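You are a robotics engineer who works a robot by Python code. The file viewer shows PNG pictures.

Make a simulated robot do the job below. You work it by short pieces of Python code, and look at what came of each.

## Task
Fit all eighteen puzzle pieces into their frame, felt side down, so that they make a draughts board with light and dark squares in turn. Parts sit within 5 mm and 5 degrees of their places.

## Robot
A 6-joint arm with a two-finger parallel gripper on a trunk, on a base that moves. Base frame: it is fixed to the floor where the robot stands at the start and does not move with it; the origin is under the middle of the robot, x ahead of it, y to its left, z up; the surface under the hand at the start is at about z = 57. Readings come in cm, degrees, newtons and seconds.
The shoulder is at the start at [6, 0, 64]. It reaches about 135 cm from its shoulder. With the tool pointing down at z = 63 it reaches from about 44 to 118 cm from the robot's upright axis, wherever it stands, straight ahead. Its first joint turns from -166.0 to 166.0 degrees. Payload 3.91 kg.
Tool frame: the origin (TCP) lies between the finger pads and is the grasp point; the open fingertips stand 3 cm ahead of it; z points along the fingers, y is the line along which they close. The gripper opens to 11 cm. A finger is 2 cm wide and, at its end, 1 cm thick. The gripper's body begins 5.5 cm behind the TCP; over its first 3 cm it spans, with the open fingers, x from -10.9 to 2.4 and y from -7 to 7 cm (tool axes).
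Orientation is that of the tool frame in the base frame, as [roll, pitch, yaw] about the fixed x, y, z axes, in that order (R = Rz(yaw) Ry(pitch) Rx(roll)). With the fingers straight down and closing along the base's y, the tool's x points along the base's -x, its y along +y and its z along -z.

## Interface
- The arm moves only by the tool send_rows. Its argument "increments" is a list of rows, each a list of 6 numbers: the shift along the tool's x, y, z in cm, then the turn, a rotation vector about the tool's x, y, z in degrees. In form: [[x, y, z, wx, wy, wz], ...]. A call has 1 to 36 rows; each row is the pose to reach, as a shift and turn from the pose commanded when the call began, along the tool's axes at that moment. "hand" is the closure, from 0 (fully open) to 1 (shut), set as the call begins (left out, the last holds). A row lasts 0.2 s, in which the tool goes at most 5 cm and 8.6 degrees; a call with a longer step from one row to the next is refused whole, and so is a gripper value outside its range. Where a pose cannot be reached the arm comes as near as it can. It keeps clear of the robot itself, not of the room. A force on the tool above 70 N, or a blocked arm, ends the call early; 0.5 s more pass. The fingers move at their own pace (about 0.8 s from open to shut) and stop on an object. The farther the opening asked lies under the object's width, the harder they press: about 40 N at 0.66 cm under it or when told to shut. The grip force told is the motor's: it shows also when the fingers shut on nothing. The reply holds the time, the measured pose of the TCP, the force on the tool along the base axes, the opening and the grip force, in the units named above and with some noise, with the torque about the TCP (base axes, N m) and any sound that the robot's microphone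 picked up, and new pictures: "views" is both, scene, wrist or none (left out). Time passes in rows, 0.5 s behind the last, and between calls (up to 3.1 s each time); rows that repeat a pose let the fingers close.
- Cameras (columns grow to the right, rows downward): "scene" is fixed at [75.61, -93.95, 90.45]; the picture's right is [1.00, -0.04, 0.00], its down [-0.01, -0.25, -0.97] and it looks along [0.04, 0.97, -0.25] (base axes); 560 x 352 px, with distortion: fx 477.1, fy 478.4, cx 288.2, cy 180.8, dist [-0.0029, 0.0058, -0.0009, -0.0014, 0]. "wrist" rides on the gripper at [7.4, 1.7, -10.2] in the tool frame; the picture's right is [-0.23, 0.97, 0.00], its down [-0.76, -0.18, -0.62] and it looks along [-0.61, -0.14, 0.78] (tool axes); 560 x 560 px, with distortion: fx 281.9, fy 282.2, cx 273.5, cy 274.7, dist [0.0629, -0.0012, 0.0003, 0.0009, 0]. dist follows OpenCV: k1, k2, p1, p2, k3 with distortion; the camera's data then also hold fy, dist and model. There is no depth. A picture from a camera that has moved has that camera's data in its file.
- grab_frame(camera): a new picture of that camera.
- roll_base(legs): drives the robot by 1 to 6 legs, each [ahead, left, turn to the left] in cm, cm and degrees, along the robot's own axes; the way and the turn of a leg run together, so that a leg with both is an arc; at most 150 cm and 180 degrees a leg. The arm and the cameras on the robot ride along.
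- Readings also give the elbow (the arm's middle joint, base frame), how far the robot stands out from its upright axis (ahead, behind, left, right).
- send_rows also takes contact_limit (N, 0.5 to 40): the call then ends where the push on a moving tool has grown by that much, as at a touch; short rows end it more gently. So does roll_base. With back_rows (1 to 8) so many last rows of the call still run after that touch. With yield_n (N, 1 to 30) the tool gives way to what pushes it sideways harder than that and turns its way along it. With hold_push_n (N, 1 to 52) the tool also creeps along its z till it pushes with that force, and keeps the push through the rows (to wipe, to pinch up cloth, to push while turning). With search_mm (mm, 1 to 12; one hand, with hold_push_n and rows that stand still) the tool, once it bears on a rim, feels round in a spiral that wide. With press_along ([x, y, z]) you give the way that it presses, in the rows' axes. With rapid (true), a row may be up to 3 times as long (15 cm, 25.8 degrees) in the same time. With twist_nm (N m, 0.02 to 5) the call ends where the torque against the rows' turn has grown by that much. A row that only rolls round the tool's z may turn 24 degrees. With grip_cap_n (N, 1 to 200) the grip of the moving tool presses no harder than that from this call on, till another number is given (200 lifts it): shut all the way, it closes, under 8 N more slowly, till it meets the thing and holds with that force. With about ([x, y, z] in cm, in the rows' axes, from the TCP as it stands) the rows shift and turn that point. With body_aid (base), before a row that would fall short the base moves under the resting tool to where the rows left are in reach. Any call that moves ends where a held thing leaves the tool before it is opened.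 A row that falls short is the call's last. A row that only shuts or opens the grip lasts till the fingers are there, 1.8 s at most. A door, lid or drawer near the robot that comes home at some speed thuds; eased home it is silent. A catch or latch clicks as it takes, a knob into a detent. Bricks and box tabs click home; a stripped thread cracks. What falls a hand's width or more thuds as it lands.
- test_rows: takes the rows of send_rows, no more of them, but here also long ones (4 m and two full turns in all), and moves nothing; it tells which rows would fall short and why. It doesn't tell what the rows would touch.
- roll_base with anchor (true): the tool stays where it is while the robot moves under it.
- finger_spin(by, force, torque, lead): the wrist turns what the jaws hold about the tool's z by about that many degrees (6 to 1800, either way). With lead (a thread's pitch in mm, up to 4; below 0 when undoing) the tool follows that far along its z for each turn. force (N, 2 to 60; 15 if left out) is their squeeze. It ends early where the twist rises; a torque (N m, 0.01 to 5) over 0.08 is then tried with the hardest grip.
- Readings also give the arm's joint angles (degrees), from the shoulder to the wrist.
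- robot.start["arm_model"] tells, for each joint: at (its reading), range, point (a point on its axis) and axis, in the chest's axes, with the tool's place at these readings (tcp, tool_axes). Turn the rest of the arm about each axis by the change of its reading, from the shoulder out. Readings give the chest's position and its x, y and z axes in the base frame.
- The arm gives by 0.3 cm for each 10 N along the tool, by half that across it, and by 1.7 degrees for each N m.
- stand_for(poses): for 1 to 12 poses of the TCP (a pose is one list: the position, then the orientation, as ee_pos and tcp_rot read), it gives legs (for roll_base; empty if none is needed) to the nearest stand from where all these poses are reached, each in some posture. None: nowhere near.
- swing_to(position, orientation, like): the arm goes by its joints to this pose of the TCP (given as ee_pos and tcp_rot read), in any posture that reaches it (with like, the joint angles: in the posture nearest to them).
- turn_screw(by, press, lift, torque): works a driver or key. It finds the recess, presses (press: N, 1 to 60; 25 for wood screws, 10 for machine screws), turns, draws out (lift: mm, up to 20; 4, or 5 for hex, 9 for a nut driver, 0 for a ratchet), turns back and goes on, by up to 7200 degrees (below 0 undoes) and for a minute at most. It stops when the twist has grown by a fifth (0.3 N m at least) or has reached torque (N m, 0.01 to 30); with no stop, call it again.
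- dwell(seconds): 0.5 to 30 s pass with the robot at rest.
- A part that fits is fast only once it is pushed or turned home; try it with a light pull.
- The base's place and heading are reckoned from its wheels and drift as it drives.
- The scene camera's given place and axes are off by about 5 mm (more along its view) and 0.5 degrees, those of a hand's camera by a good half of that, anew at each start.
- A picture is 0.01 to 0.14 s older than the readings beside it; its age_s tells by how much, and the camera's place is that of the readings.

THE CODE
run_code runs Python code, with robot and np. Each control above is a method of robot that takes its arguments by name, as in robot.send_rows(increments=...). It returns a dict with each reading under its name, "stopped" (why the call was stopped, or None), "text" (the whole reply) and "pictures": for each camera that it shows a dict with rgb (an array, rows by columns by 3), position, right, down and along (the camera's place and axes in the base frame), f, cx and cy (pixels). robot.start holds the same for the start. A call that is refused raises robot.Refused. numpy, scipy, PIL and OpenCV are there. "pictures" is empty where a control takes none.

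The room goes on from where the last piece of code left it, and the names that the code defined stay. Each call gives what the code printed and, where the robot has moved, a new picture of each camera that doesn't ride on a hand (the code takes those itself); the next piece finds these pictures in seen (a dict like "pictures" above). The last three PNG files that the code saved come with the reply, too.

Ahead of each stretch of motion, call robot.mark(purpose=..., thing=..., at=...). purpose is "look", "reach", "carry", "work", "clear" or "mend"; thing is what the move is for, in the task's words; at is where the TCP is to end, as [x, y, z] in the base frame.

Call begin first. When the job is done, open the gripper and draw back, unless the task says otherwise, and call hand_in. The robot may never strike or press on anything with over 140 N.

Request:
begin()

```text
The code runs in /workdir/runs/start0.
clock: 0.0
ee_pos: [63.96, 29.24, 85.63]
tcp_rot: [-179.9, 0.0, 180.0]
ft_force: [-0.2, -0.3, -0.5]
ft_torque: [-0.03, -0.02, -0.03]
grip_width: 11.03
finger_force: 0.0
joint angles: [-26.9, 7.2, 0.0, 104.3, -0.1, 68.3, 26.9]
elbow: [16.91, 5.55, 122.08]
robot x, y, heading: [0.15, 0.06, 0.1]
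stands out: [76.1, 30.5, 36.4, 30.5]
chest position: [6.22, 0.08, 63.95]
chest axes: [[1.0, 0.0, -0.0033], [0.0, 1.0, -0.0012], [0.0033, 0.0012, 1.0]]
at 0 s; pictures: scene
```

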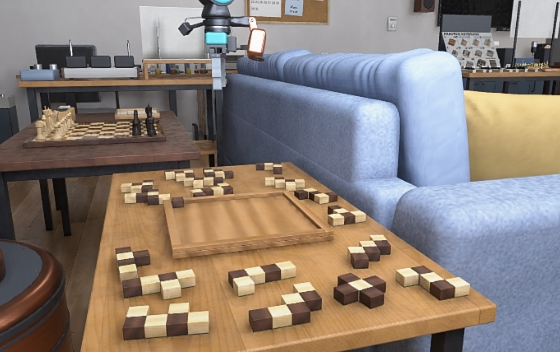

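```python
import cv2, json
from PIL import Image
print(robot.start.keys())
for k,v in robot.start.items():
    if k!='pictures': print(k, v)
s=robot.grab_frame(camera='scene'); w=robot.grab_frame(camera='wrist')
print(s.keys()); print(s['text']); print(w['text'])
ps=s['pictures']['scene']; pw=w['pictures']['wrist']
for p in (ps,pw): print({k:v for k,v in p.items() if k!='rgb'})
Image.fromarray(ps['rgb']).resize((1680,1056),Image.LANCZOS).save('s0.png')
Image.fromarray(pw['rgb']).resize((1120,1120),Image.LANCZOS).save('w0.png')
```

```text
dict_keys(['stopped', 'text', 'clock', 'ee_pos', 'tcp_rot', 'ft_force', 'ft_torque', 'grip_width', 'finger_force', 'joint angles', 'elbow', 'robot x, y, heading', 'stands out', 'chest position', 'chest axes', 'pictures', 'arm_model'])
stopped None
text clock: 0.0
ee_pos: [63.96, 29.24, 85.63]
tcp_rot: [-179.9, 0.0, 180.0]
ft_force: [-0.2, -0.3, -0.5]
ft_torque: [-0.03, -0.02, -0.03]
grip_width: 11.03
finger_force: 0.0
joint angles: [-26.9, 7.2, 0.0, 104.3, -0.1, 68.3, 26.9]
elbow: [16.91, 5.55, 122.08]
robot x, y, heading: [0.15, 0.06, 0.1]
stands out: [76.1, 30.5, 36.4, 30.5]
chest position: [6.22, 0.08, 63.95]
chest axes: [[1.0, 0.0, -0.0033], [0.0, 1.0, -0.0012], [0.0033, 0.0012, 1.0]]
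clock 0.0
ee_pos [63.96, 29.24, 85.63]
tcp_rot [-179.9, 0.0, 180.0]
ft_force [-0.2, -0.3, -0.5]
ft_torque [-0.03, -0.02, -0.03]
grip_width 11.03
finger_force 0.0
joint angles [-26.9, 7.2, 0.0, 104.3, -0.1, 68.3, 26.9]
elbow [16.91, 5.55, 122.08]
robot x, y, heading [0.15, 0.06, 0.1]
stands out [76.1, 30.5, 36.4, 30.5]
chest position [6.22, 0.08, 63.95]
chest axes [[1.0, 0.0, -0.0033], [0.0, 1.0, -0.0012], [0.0033, 0.0012, 1.0]]
arm_model {'at': [-26.91, 7.25, 0.0, 104.32, -0.05, 68.31, 26.93], 'range': [[-164.0, 164.0], [-84.0, 118.0], [0.0, 0.0], [2.0, 147.0], [-164.0, 164.0], [-115.0, 115.0], [-172.0, 172.0]], 'point': [[-0.16, -0.06, -14.93], [-0.21, -0.08, 0.07], [1.73, 0.92, 17.72], [10.35, 5.32, 58.34], [26.4, 13.46, 56.26], [57.3, 29.14, 42.71], [57.34, 29.15, 35.71]], 'axis': [[0.0033, 0.0012, -1.0], [-0.4527, 0.8917, -0.0004], [0.0, 0.0, 0.0], [-0.4527, 0.8917, -0.0004], [0.8305, 0.4214, -0.3643], [-0.453, 0.8915, -0.0013], [0.0057, 0.0014, -1.0]], 'slides': [False, False, False, False, False, False, False], 'tcp': [57.41, 29.17, 22.21], 'tool_axes': [[-1.0, 0.0, -0.0057], [0.0, 1.0, 0.0014], [0.0057, 0.0014, -1.0]]}
dict_keys(['stopped', 'text', 'taken', 'pictures'])
taken
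taken
{'position': array([ 75.61, -93.95,  90.45]), 'right': array([ 0.9991, -0.0425,  0.    ]), 'down': array([-0.0108, -0.2536, -0.9672]), 'along': array([ 0.0411,  0.9664, -0.2539]), 'f': 477.1, 'cx': 288.2, 'cy': 180.8, 'fy': 478.4, 'dist': array([-0.0029,  0.0058, -0.0009, -0.0014,  0.    ]), 'model': 'radial', 'age_s': 0.1}
{'position': array([56.64, 31.18, 95.87]), 'right': array([ 0.2276,  0.9737, -0.0013]), 'down': array([ 0.7619, -0.1773,  0.6229]), 'along': array([ 0.6065, -0.1428, -0.7822]), 'f': 281.9, 'cx': 273.5, 'cy': 274.7, 'fy': 282.2, 'dist': array([ 0.0629, -0.0012,  0.0003,  0.0009,  0.    ]), 'model': 'radial', 'age_s': 0.099}
at 0 s; pictures: s0.png, w0.png
```

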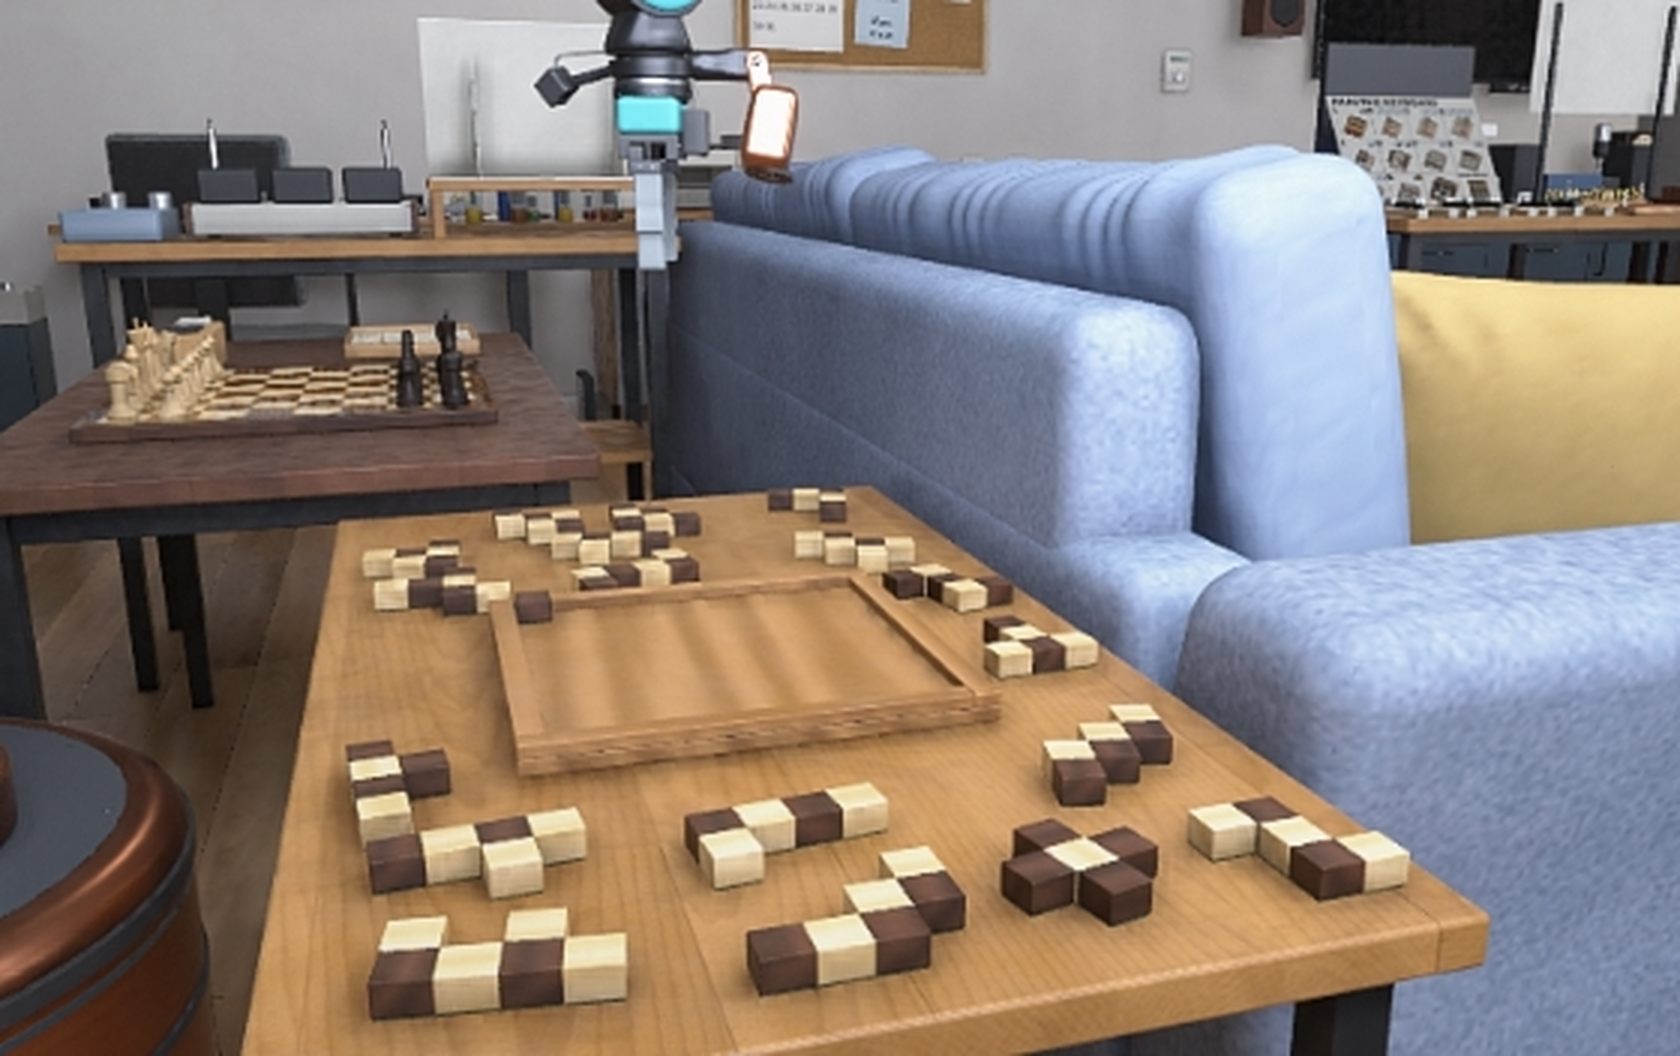

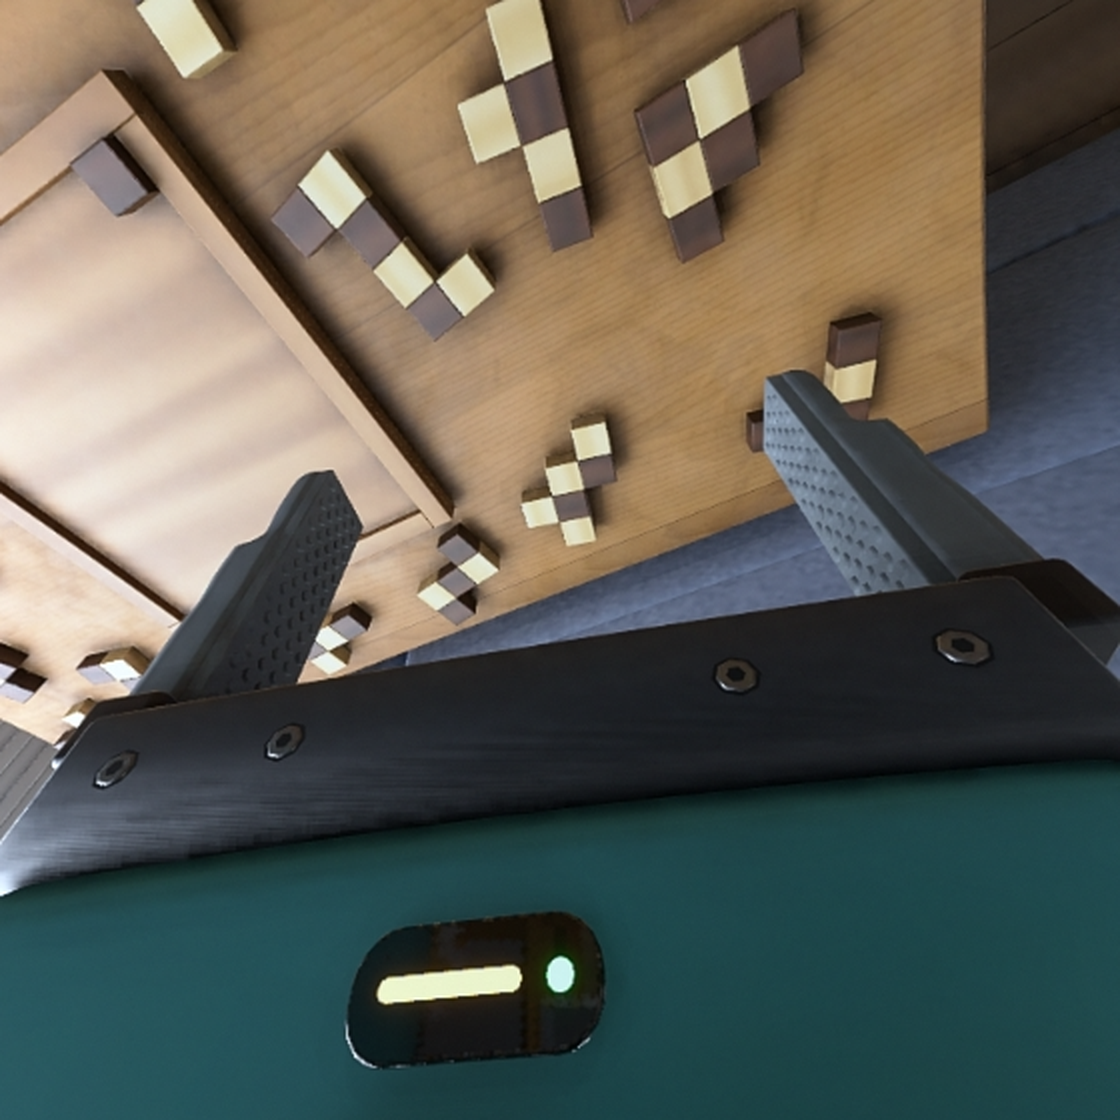

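```python
from scipy.spatial.transform import Rotation as Rot
def grab(cam,n=6):
    ps=[robot.grab_frame(camera=cam)['pictures'][cam] for _ in range(n)]
    p=dict(ps[-1]); p['rgb']=np.mean([q['rgb'].astype(np.float32) for q in ps],0)
    for k in ('position','right','down','along'): p[k]=np.mean([q[k] for q in ps],0)
    p['sd']=float(np.std([q['rgb'].astype(np.float32) for q in ps],0).mean())
    return p
def camR(p):
    R=np.array([p['right'],p['down'],p['along']]); U,_,V=np.linalg.svd(R); return U@V
def proj(p,P):
    P=np.asarray(P,float); q=(P-p['position'])@camR(p).T
    z=np.maximum(q[...,2],1e-3); x=q[...,0]/z; y=q[...,1]/z
    k1,k2,p1,p2,k3=p['dist']; r2=x*x+y*y; r2c=np.minimum(r2,4); d=1+k1*r2c+k2*r2c**2+k3*r2c**3
    xd=x*d+2*p1*x*y+p2*(r2+2*x*x); yd=y*d+p1*(r2+2*y*y)+2*p2*x*y
    return np.stack([p['f']*xd+p['cx'],p['fy']*yd+p['cy']],-1)
def ray(p,uv):
    K=np.array([[p['f'],0,p['cx']],[0,p['fy'],p['cy']],[0,0,1.]])
    n=cv2.undistortPointsIter(np.asarray(uv,float).reshape(-1,1,2),K,np.array(p['dist'],float),None,None,(3,50,1e-9)).reshape(-1,2)
    return np.c_[n,np.ones(len(n))]@camR(p)
def unproj(p,uv,z):
    d=ray(p,uv); t=(z-p['position'][2])/d[:,2]; return p['position']+d*t[:,None]
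def ortho(p,z,x0,x1,y0,y1,s=12):
    # picture: right=+x, up=+y
    xs=x0+(np.arange(int((x1-x0)*s))+.5)/s; ys=y1-(np.arange(int((y1-y0)*s))+.5)/s
    X,Y=np.meshgrid(xs,ys); uv=proj(p,np.stack([X,Y,np.full_like(X,z)],-1)).astype(np.float32)
    return np.clip(cv2.remap(p['rgb'].astype(np.float32),uv[...,0],uv[...,1],cv2.INTER_CUBIC),0,255).astype(np.uint8)
def grid(im,x0,x1,y0,y1,s,step=10):
    im=im.copy()
    for x in range(int(np.ceil(x0/step)*step),int(x1)+1,step):
        u=int((x-x0)*s); cv2.line(im,(u,0),(u,12),(255,0,0),1); cv2.putText(im,str(x),(u+2,24),0,.45,(255,0,0),1)
        for y in range(int(np.ceil(y0/step)*step),int(y1)+1,step):
            cv2.drawMarker(im,(u,int((y1-y)*s)),(0,0,255),0,7,1)
    for y in range(int(np.ceil(y0/step)*step),int(y1)+1,step):
        v=int((y1-y)*s); cv2.line(im,(0,v),(12,v),(255,0,0),1); cv2.putText(im,str(y),(14,v+4),0,.45,(255,0,0),1)
    return im
def save(im,n,k=1):
    im=np.clip(im,0,255).astype(np.uint8)
    if k!=1: im=cv2.resize(im,None,fx=k,fy=k,interpolation=cv2.INTER_CUBIC)
    Image.fromarray(im).save(n)
S0=grab('scene',16); W0=grab('wrist',16); print(S0['sd'],W0['sd'])
B=(42,118,-50,65)
save(grid(ortho(S0,59.3,*B,12),*B,12),'os.png')
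save(grid(ortho(W0,59.3,*B,12),*B,12),'ow.png')
save(S0['rgb'][150:352,90:510],'s0.png',4)
```

```text
0.7285072207450867 4.715045928955078
at 0 s; pictures: os.png, ow.png, s0.png
```

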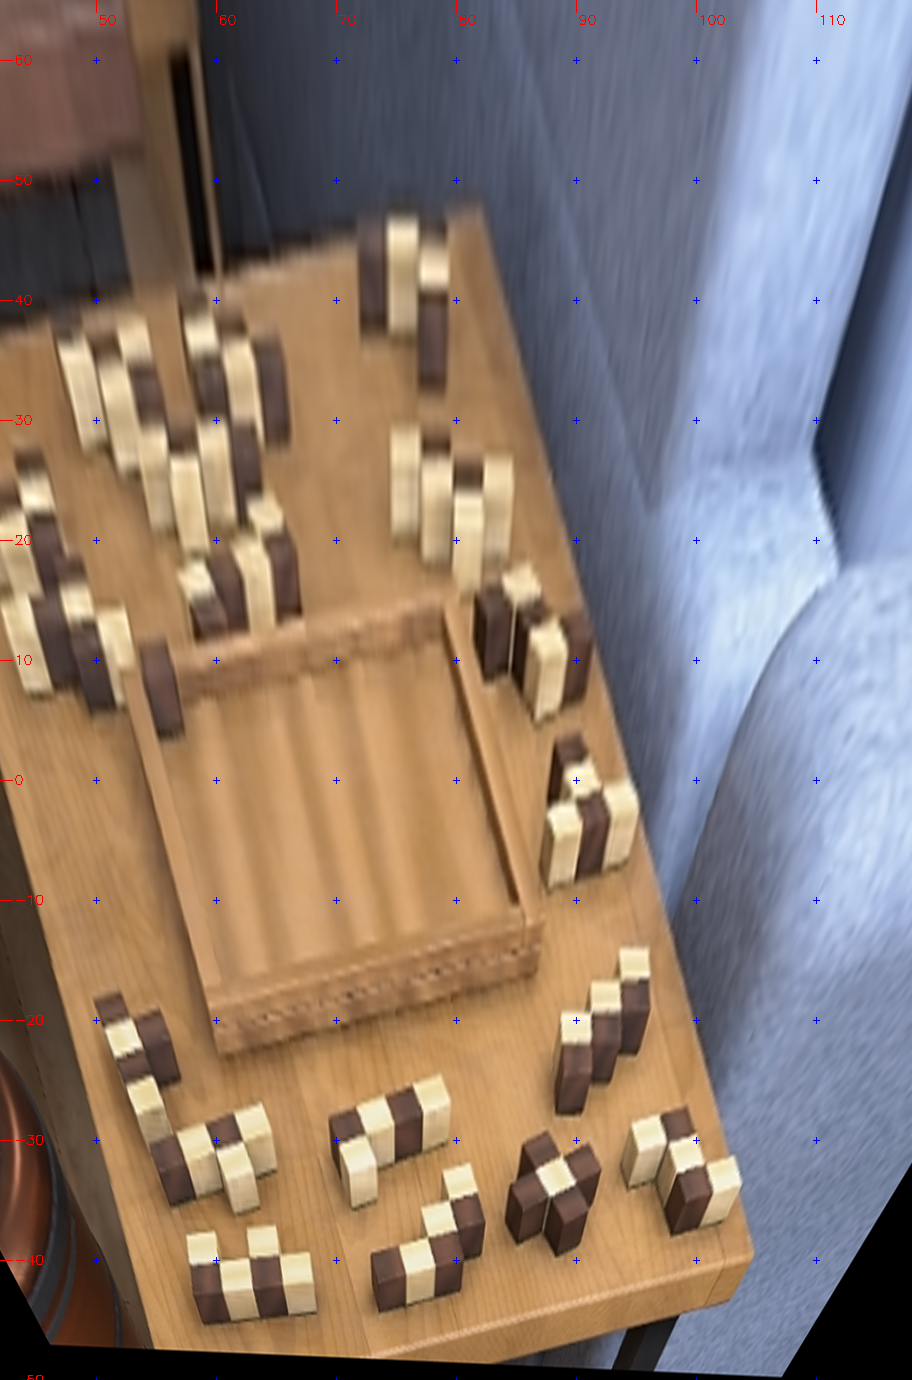

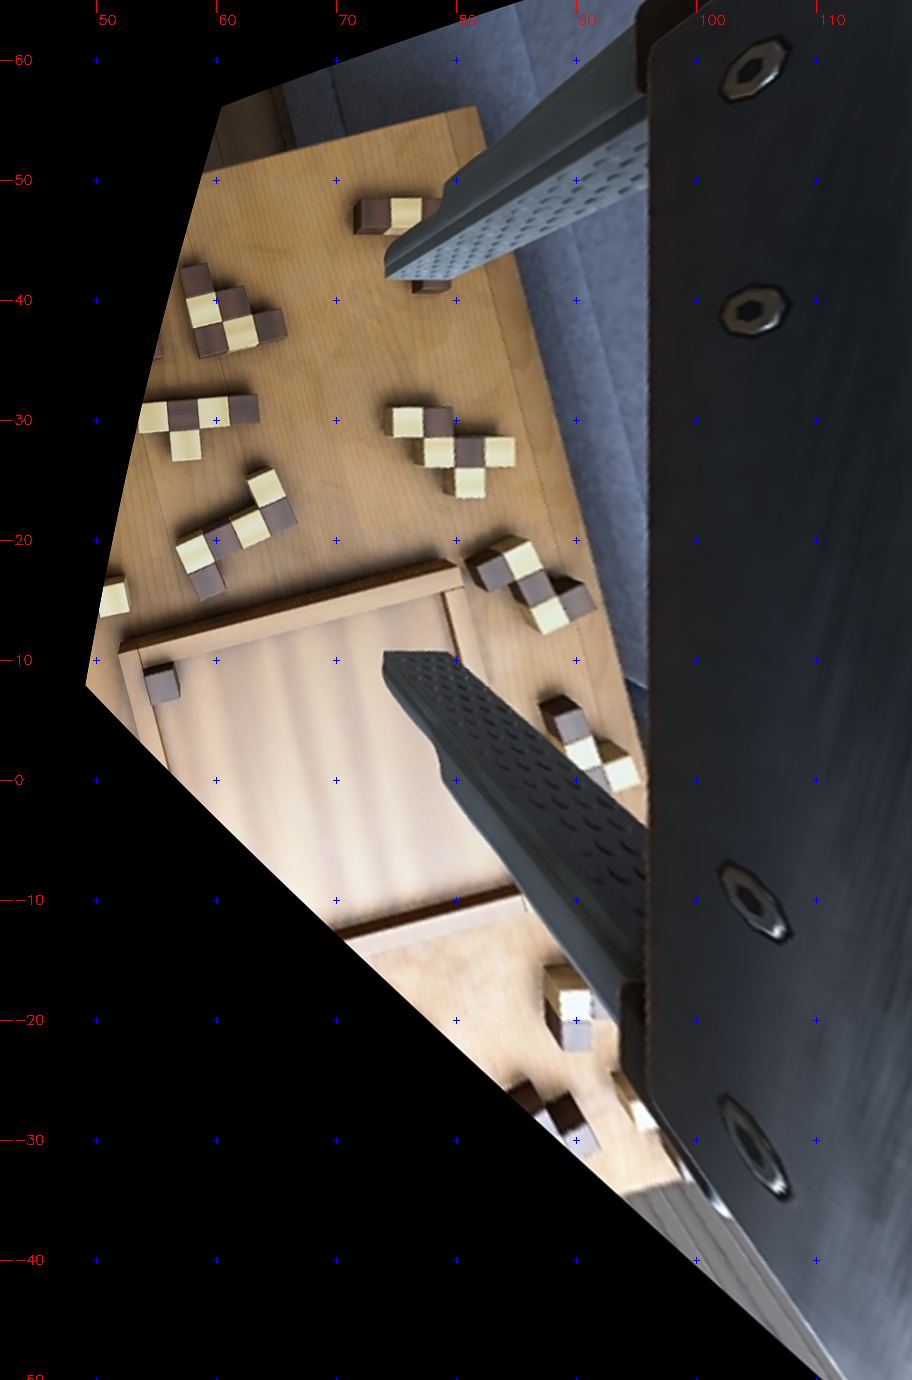

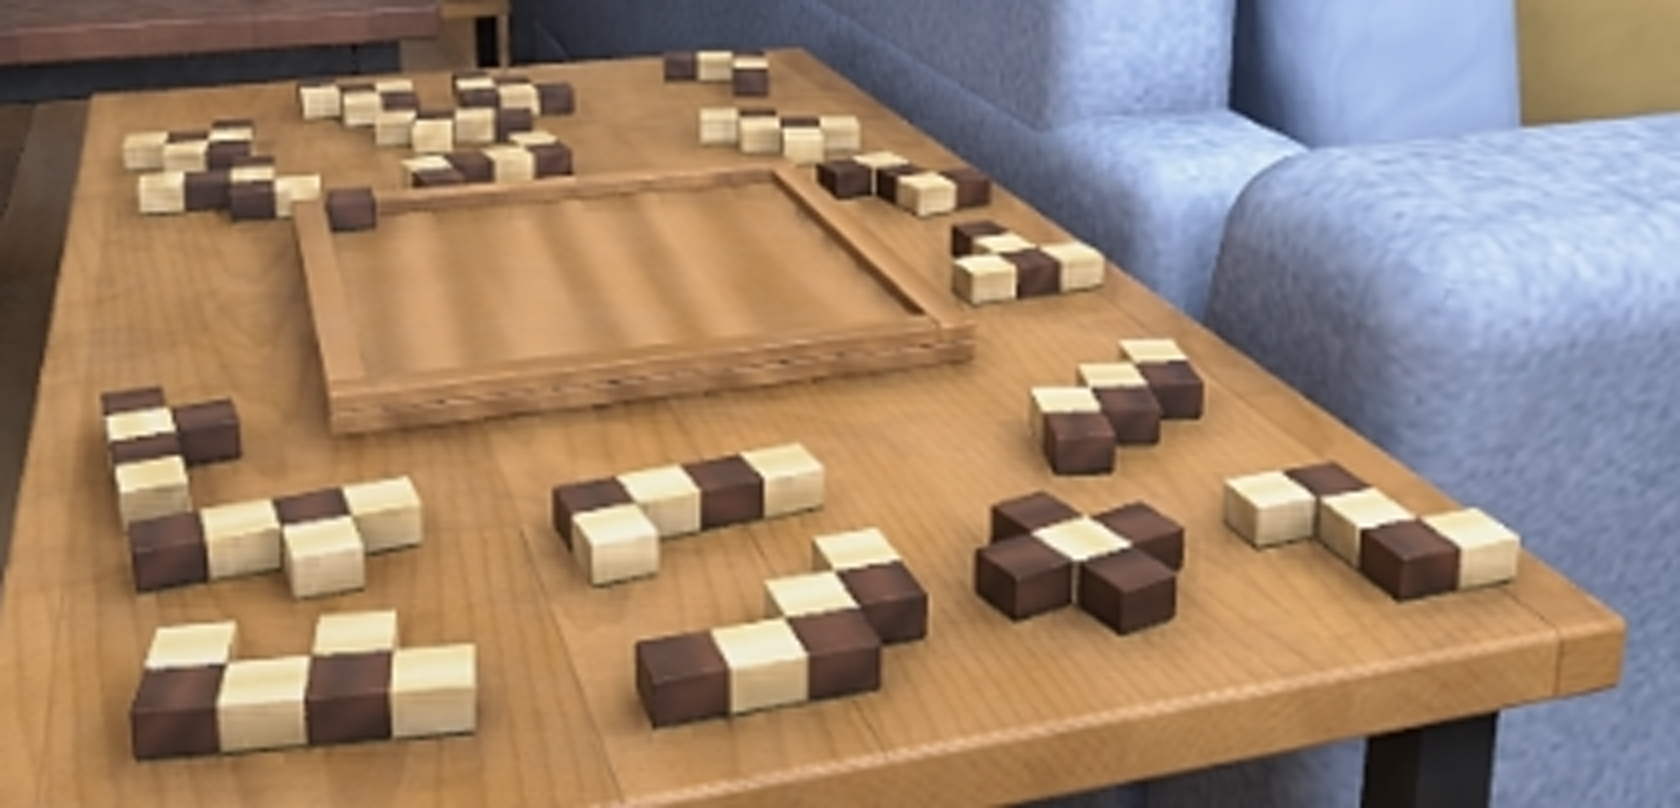

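```python
S0=grab('scene',32); W0=grab('wrist',32)
save(S0['rgb'][160:215,110:250],'a.png',12)
save(S0['rgb'][155:235,245:375],'b.png',12)
save(W0['rgb'][0:340,0:500],'c.png',3.2)
```

```text
at 0 s; pictures: a.png, b.png, c.png
```

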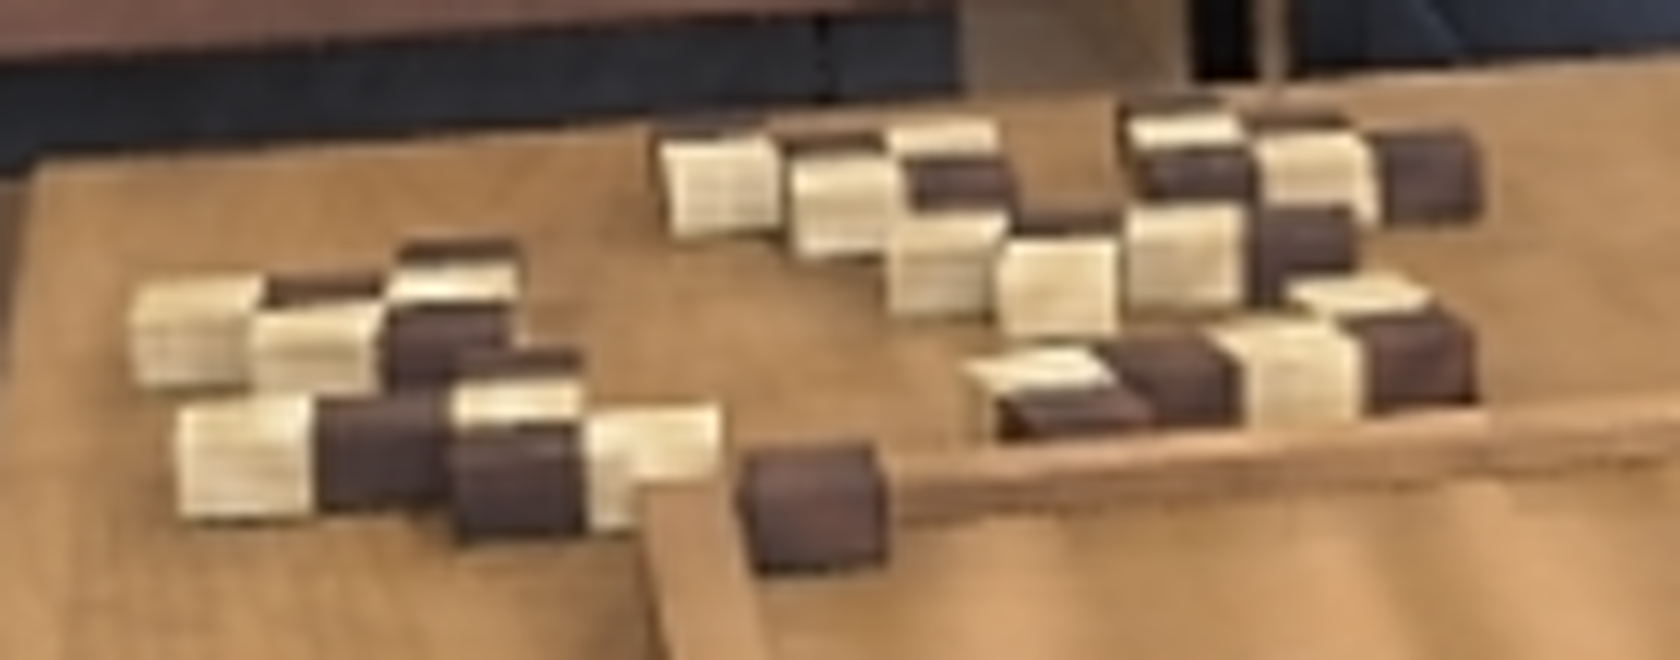

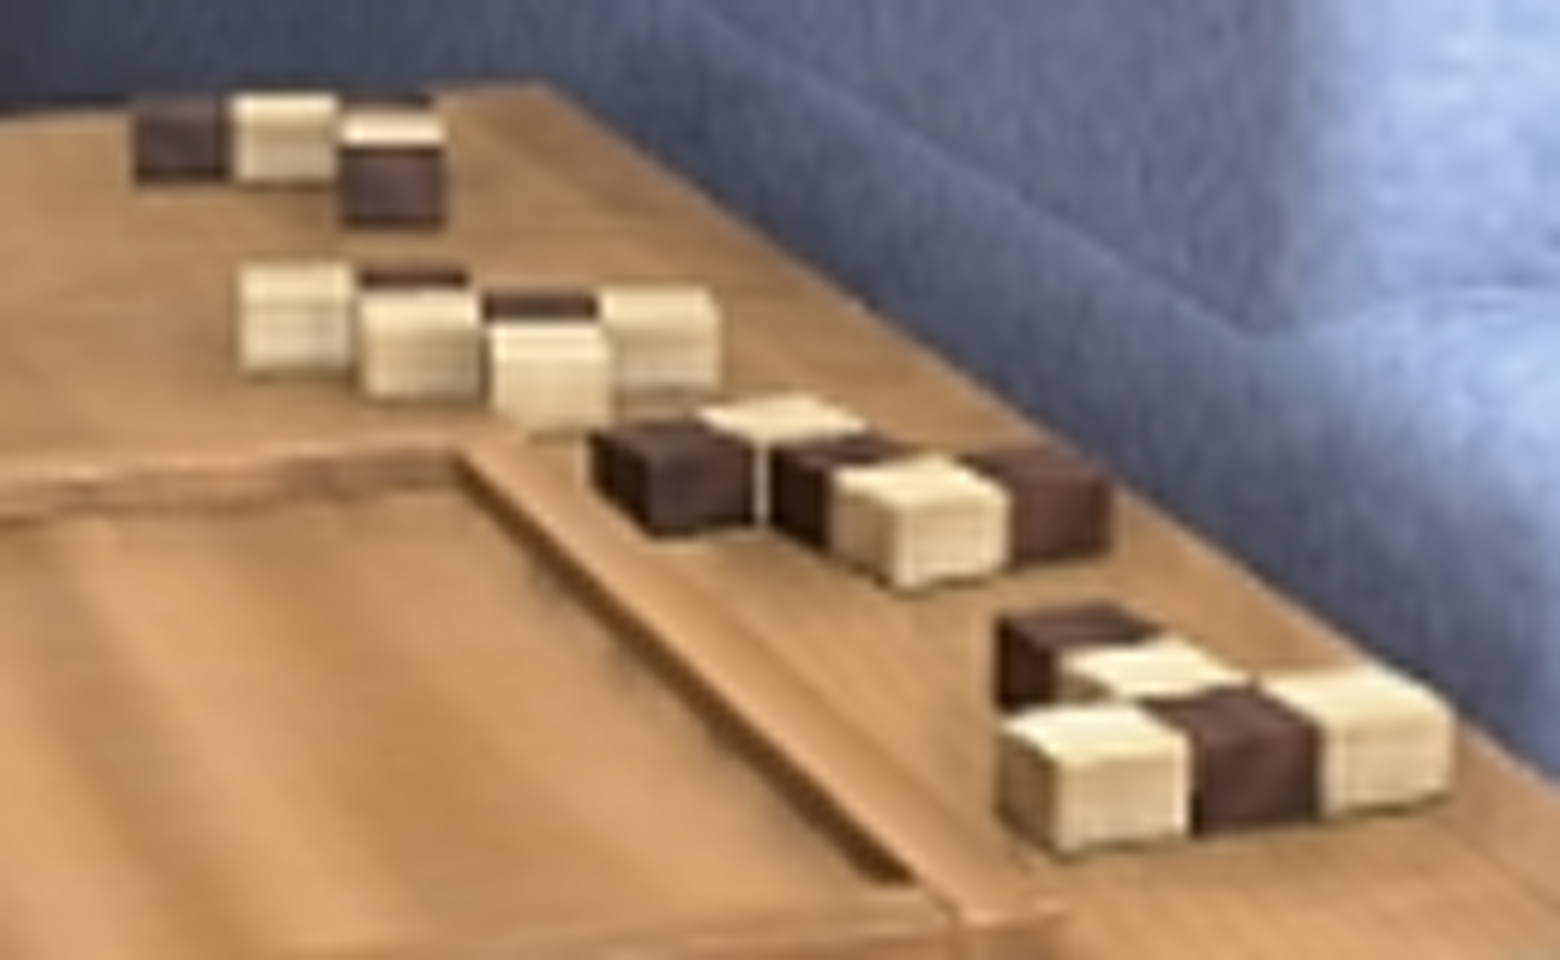

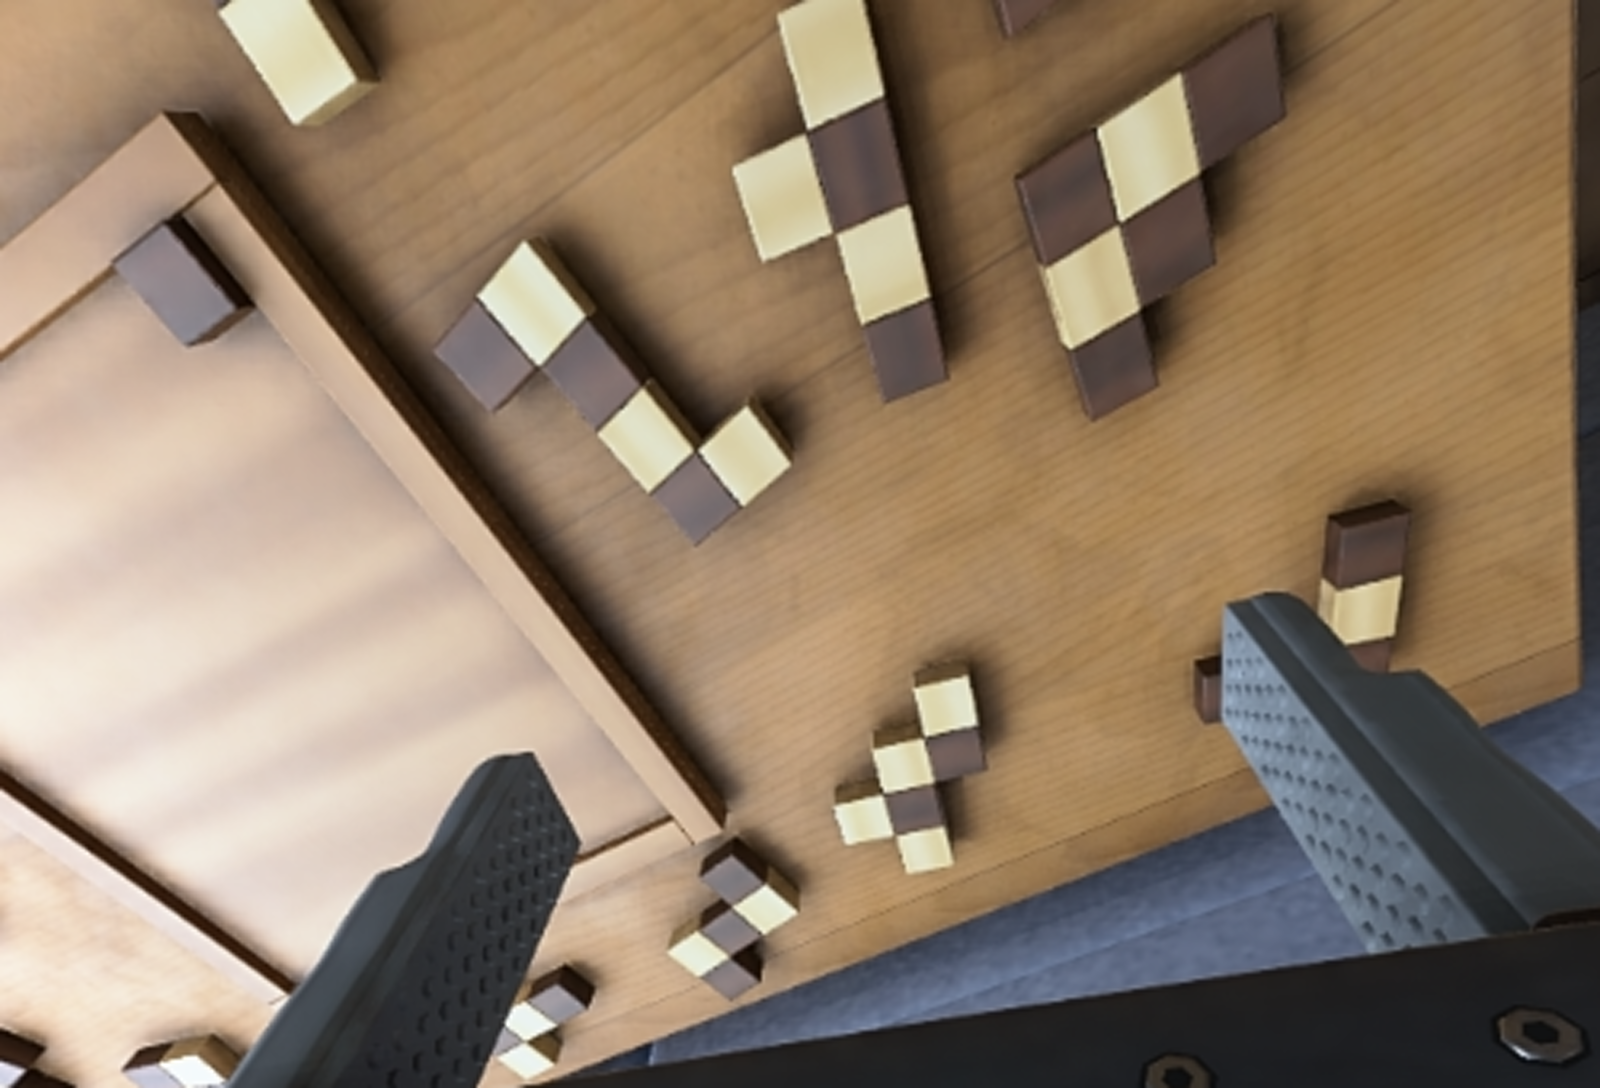

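```python
import time,shutil,os
print(shutil.which('gcc'),shutil.which('cc'),os.cpu_count())
# cells, colour of cell (0,0): 1=dark
PC={'A':([(0,0),(1,0),(2,0),(2,-1),(2,-2)],1),
'B':([(0,0),(1,0),(2,0),(0,1),(1,1),(0,2)],1),
'C':([(0,0),(0,1),(1,0),(2,0),(1,-1),(2,-1)],0),
'D':([(0,0),(1,0),(2,0),(3,0),(1,-1)],0),
'E':([(0,0),(1,0),(2,0),(3,0),(0,-1),(3,1)],0),
'F':([(0,0),(1,0),(2,0),(1,-1),(2,-1),(2,1)],0),
'G':([(0,0),(1,0),(2,0),(2,1),(2,-1),(3,-1)],0),
'H':([(0,0),(1,0),(1,-1),(2,-1),(3,-1),(2,-2)],0),
'I':([(0,0),(1,0),(1,-1),(1,-2),(2,-2)],1),
'J':([(0,0),(1,0),(2,0),(1,1),(1,2)],0),
'K':([(0,0),(0,1),(1,1),(1,2),(2,2),(2,3)],1),
'L':([(0,0),(0,1),(0,2),(0,3),(1,2)],0),
'M':([(0,0),(1,0),(2,0),(3,0),(2,-1)],1),
'N':([(0,0),(1,0),(2,0),(3,0),(0,-1)],1),
'O':([(0,0),(1,0),(2,0),(3,0),(0,1),(2,1)],1),
'P':([(0,0),(1,0),(2,0),(2,1),(3,1),(3,2)],1),
'Q':([(0,0),(1,0),(-1,0),(0,1),(0,-1)],0),
'R':([(0,0),(1,0),(1,-1),(1,-2),(2,-2)],0)}
def rotc(c,k):
    i,j=c
    for _ in range(k%4): i,j=-j,i
    return (i,j)
# board: i along +x-ish, j along +y-ish, fixed dark cube at (0,9)
names=list(PC); PL=[]
for n in names:
    cs,c0=PC[n]; seenm=set()
    for k in range(4):
        rc=[rotc(c,k) for c in cs]
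        for a in range(10):
            for b in range(10):
                if (a+b)%2!=c0: continue
                q=[(a+i,b+j) for i,j in rc]
                if all(0<=i<10 and 0<=j<10 and (i,j)!=(0,9) for i,j in q):
                    m=frozenset(q)
                    if m not in seenm: seenm.add(m); PL.append((n,k,a,b,q))
print(len(PL))
cols={}
for r,(n,k,a,b,q) in enumerate(PL):
    for c in q+[n]: cols[c]=cols.get(c,0)|(1<<r)
ck=list(cols); cm=[cols[c] for c in ck]; ci={c:i for i,c in enumerate(ck)}
conf=[];rcols=[]
for r,(n,k,a,b,q) in enumerate(PL):
    m=0
    for c in q+[n]: m|=cols[c]
    conf.append(~m); rcols.append(set(ci[c] for c in q+[n]))
sols=[];nodes=0;t0=time.time()
def rec(av,open_,st,tmax):
    global nodes
    nodes+=1
    if not open_: sols.append(list(st)); return
    if time.time()-t0>tmax: raise TimeoutError
    best=None;bn=9999
    for c in open_:
        k=(cm[c]&av).bit_count()
        if k<bn:
            if k==0: return
            bn=k;best=c
    m=cm[best]&av
    while m:
        l=m&-m; r=l.bit_length()-1; m^=l
        st.append(r); rc=rcols[r]; rec(av&conf[r],[c for c in open_ if c not in rc],st,tmax); st.pop()
try: rec((1<<len(PL))-1,list(range(len(ck))),[],50); print('complete')
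except TimeoutError: print('timeout')
print(nodes,len(sols),time.time()-t0)
def show(s):
    g=[['#']*10 for _ in range(10)]
    for r in s:
        for i,j in PL[r][4]: g[9-j][i]=PL[r][0]
    print('\n'.join(' '.join(x) for x in g)); print()
for s in sols[:6]: show(s)
```

```text
None None 2
1971
complete
275325 1 4.586943864822388
# F C C I I N N N N
F F C C C I N A A A
F F F G C I I R R A
J J J G O O O O R A
D J G G G O E O R R
D J G E E E E B B B
D D K E P P P H B B
D K K P P Q H H H B
K K L P Q Q Q M H H
K L L L L Q M M M M
at 0 s; pictures: none, as the robot has not moved
```

```python
SOL={PL[r][0]:PL[r][1:] for r in sols[0]}
print(SOL)
lib=r'''
import numpy as np, cv2
from scipy.spatial.transform import Rotation as Rot
from scipy.optimize import least_squares
from scipy.ndimage import map_coordinates, gaussian_filter1d
PC['#']=([(0,0)],1)
D4=[(1,0),(0,1),(-1,0),(0,-1)]
def mk_samples(n,ns=4):
    # rows: base xy (cells), inset dir xy, t (height fraction), tangent xyz, kind, colour(1 dark)
    cs,c0=PC[n]; S=set(cs); out=[]
    A=np.linspace(-.3,.3,ns)
    for (i,j) in cs:
        col=(c0+i+j)%2
        for (a,b) in D4:
            tx,ty=-b,a
            if (i+a,j+b) in S:
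                if a+b>0:
                    for s in A: out.append([i+a/2+tx*s,j+b/2+ty*s,0,0,1,tx,ty,0,0,col,a,b])
            else:
                for s in A:
                    out.append([i+a/2+tx*s,j+b/2+ty*s,-a,-b,1,tx,ty,0,1,col,a,b])
                    out.append([i+a/2+tx*s,j+b/2+ty*s,-a,-b,0,tx,ty,0,3,col,a,b])
                if (i+tx,j+ty) not in S:
                    for t in (.3,.5,.7): out.append([i+a/2+tx/2,j+b/2+ty/2,-a-tx,-b-ty,t,0,0,1,2,col,a+tx,b+ty])
                elif (i+tx+a,j+ty+b) not in S:
                    for t in (.3,.5,.7): out.append([i+a/2+tx/2,j+b/2+ty/2,-a,-b,t,0,0,1,4,col,tx,ty])
    return np.array(out,float)
SM={n:mk_samples(n) for n in PC}
def T_of(x,y,z,th,rx=0,ry=0):
    T=np.eye(4); T[:3,:3]=Rot.from_euler('xyz',[rx,ry,th],degrees=True).as_matrix(); T[:3,3]=[x,y,z]; return T
def app(T,P): return np.asarray(P,float)@T[:3,:3].T+T[:3,3]
def loc(s,G):  # local origin: middle of cell (0,0) on the TOP face
    return np.c_[s[:,:2]*G['p']+s[:,2:4]*G['g'],(s[:,4]-1)*G['h']]
def boxes(n,G):
    cs=PC[n][0]; S=set(cs); p,g,h=G['p'],G['g'],G['h']; o=[]
    for i,j in cs:
        o.append([i*p-p/2+g,j*p-p/2+g,-h,i*p+p/2-g,j*p+p/2-g,0])
        if (i+1,j) in S: o.append([i*p,j*p-p/2+g,-h,i*p+p,j*p+p/2-g,0])
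        if (i,j+1) in S: o.append([i*p-p/2+g,j*p,-h,i*p+p/2-g,j*p+p,0])
    return np.array(o)
def fr_samples():
    out=[]
    for k,(a,b) in enumerate(D4):
        for s in np.linspace(-.96,.96,40):
            for kind in range(4): out.append([a,b,s,kind]) # 0 inner top,1 outer top,2 inner bottom,3 outer bottom
    return np.array(out,float)
FS=fr_samples()
def fr_loc(s,G):  # origin: middle of the frame at table height
    n=s[:,:2]; t=np.c_[-n[:,1],n[:,0]]; k=s[:,3].astype(int)
    r=np.array([G['a'],G['b'],G['a'],G['b']])[k]; z=np.array([G['zr'],G['zr'],G['zf'],0])[k]
    return np.c_[n*r[:,None]+t*(s[:,2]*r)[:,None],z]
def fr_boxes(G):
    a,b,zr,zf=G['a'],G['b'],G['zr'],G['zf']
    return np.array([[-b,-b,0,b,b,zf],[a,-b,0,b,b,zr],[-b,-b,0,-a,b,zr],[-b,a,0,b,b,zr],[-b,-b,0,b,-a,zr]])
def hit(C,P,T,bx,eps=0.03):
    Ti=np.linalg.inv(T); c=app(Ti,C); q=app(Ti,P); d=q-c; d[np.abs(d)<1e-9]=1e-9
    t1=(bx[None,:,:3]+eps-c)/d[:,None]; t2=(bx[None,:,3:]-eps-c)/d[:,None]
    tn=np.minimum(t1,t2).max(2); tf=np.maximum(t1,t2).min(2)
    return ((tn<tf)&(tn<1)&(tf>0)).any(1)
'''
exec(lib)
G=dict(p=2.53,g=0.05,h=1.8,zt=57.2,a=12.75,b=14.4,zr=1.8,zf=0.8)
B=(38,108,-48,56)
save(grid(ortho(S0,59.0,*B,14),*B,14,5),'os.png')
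B=(48,100,-25,52)
save(grid(ortho(W0,59.0,*B,16),*B,16,5),'ow.png')
```

```text
{'K': (2, 2, 3, [(2, 3), (2, 2), (1, 2), (1, 1), (0, 1), (0, 0)]), 'D': (1, 0, 2, [(0, 2), (0, 3), (0, 4), (0, 5), (1, 3)]), 'L': (1, 4, 0, [(4, 0), (3, 0), (2, 0), (1, 0), (2, 1)]), 'N': (0, 6, 9, [(6, 9), (7, 9), (8, 9), (9, 9), (6, 8)]), 'P': (2, 6, 3, [(6, 3), (5, 3), (4, 3), (4, 2), (3, 2), (3, 1)]), 'Q': (0, 5, 1, [(5, 1), (6, 1), (4, 1), (5, 2), (5, 0)]), 'M': (2, 9, 0, [(9, 0), (8, 0), (7, 0), (6, 0), (7, 1)]), 'H': (2, 9, 1, [(9, 1), (8, 1), (8, 2), (7, 2), (6, 2), (7, 3)]), 'B': (2, 9, 4, [(9, 4), (8, 4), (7, 4), (9, 3), (8, 3), (9, 2)]), 'E': (2, 6, 4, [(6, 4), (5, 4), (4, 4), (3, 4), (6, 5), (3, 3)]), 'R': (0, 7, 7, [(7, 7), (8, 7), (8, 6), (8, 5), (9, 5)]), 'O': (2, 7, 6, [(7, 6), (6, 6), (5, 6), (4, 6), (7, 5), (5, 5)]), 'A': (0, 7, 8, [(7, 8), (8, 8), (9, 8), (9, 7), (9, 6)]), 'I': (0, 4, 9, [(4, 9), (5, 9), (5, 8), (5, 7), (6, 7)]), 'G': (3, 3, 7, [(3, 7), (3, 6), (3, 5), (4, 5), (2, 5), (2, 4)]), 'J': (2, 2, 6, [(2, 6), (1, 6), (0, 6), (1, 5), (1, 4)]), 'C': (2, 4, 8, [(4, 8), (4, 7), (3, 8), (2, 8), (3, 9), (2, 9)]), 'F': (3, 1, 9, [(1, 9), (1, 8), (1, 7), (0, 8), (0, 7), (2, 7)])}
at 0 s; pictures: os.png, ow.png
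```

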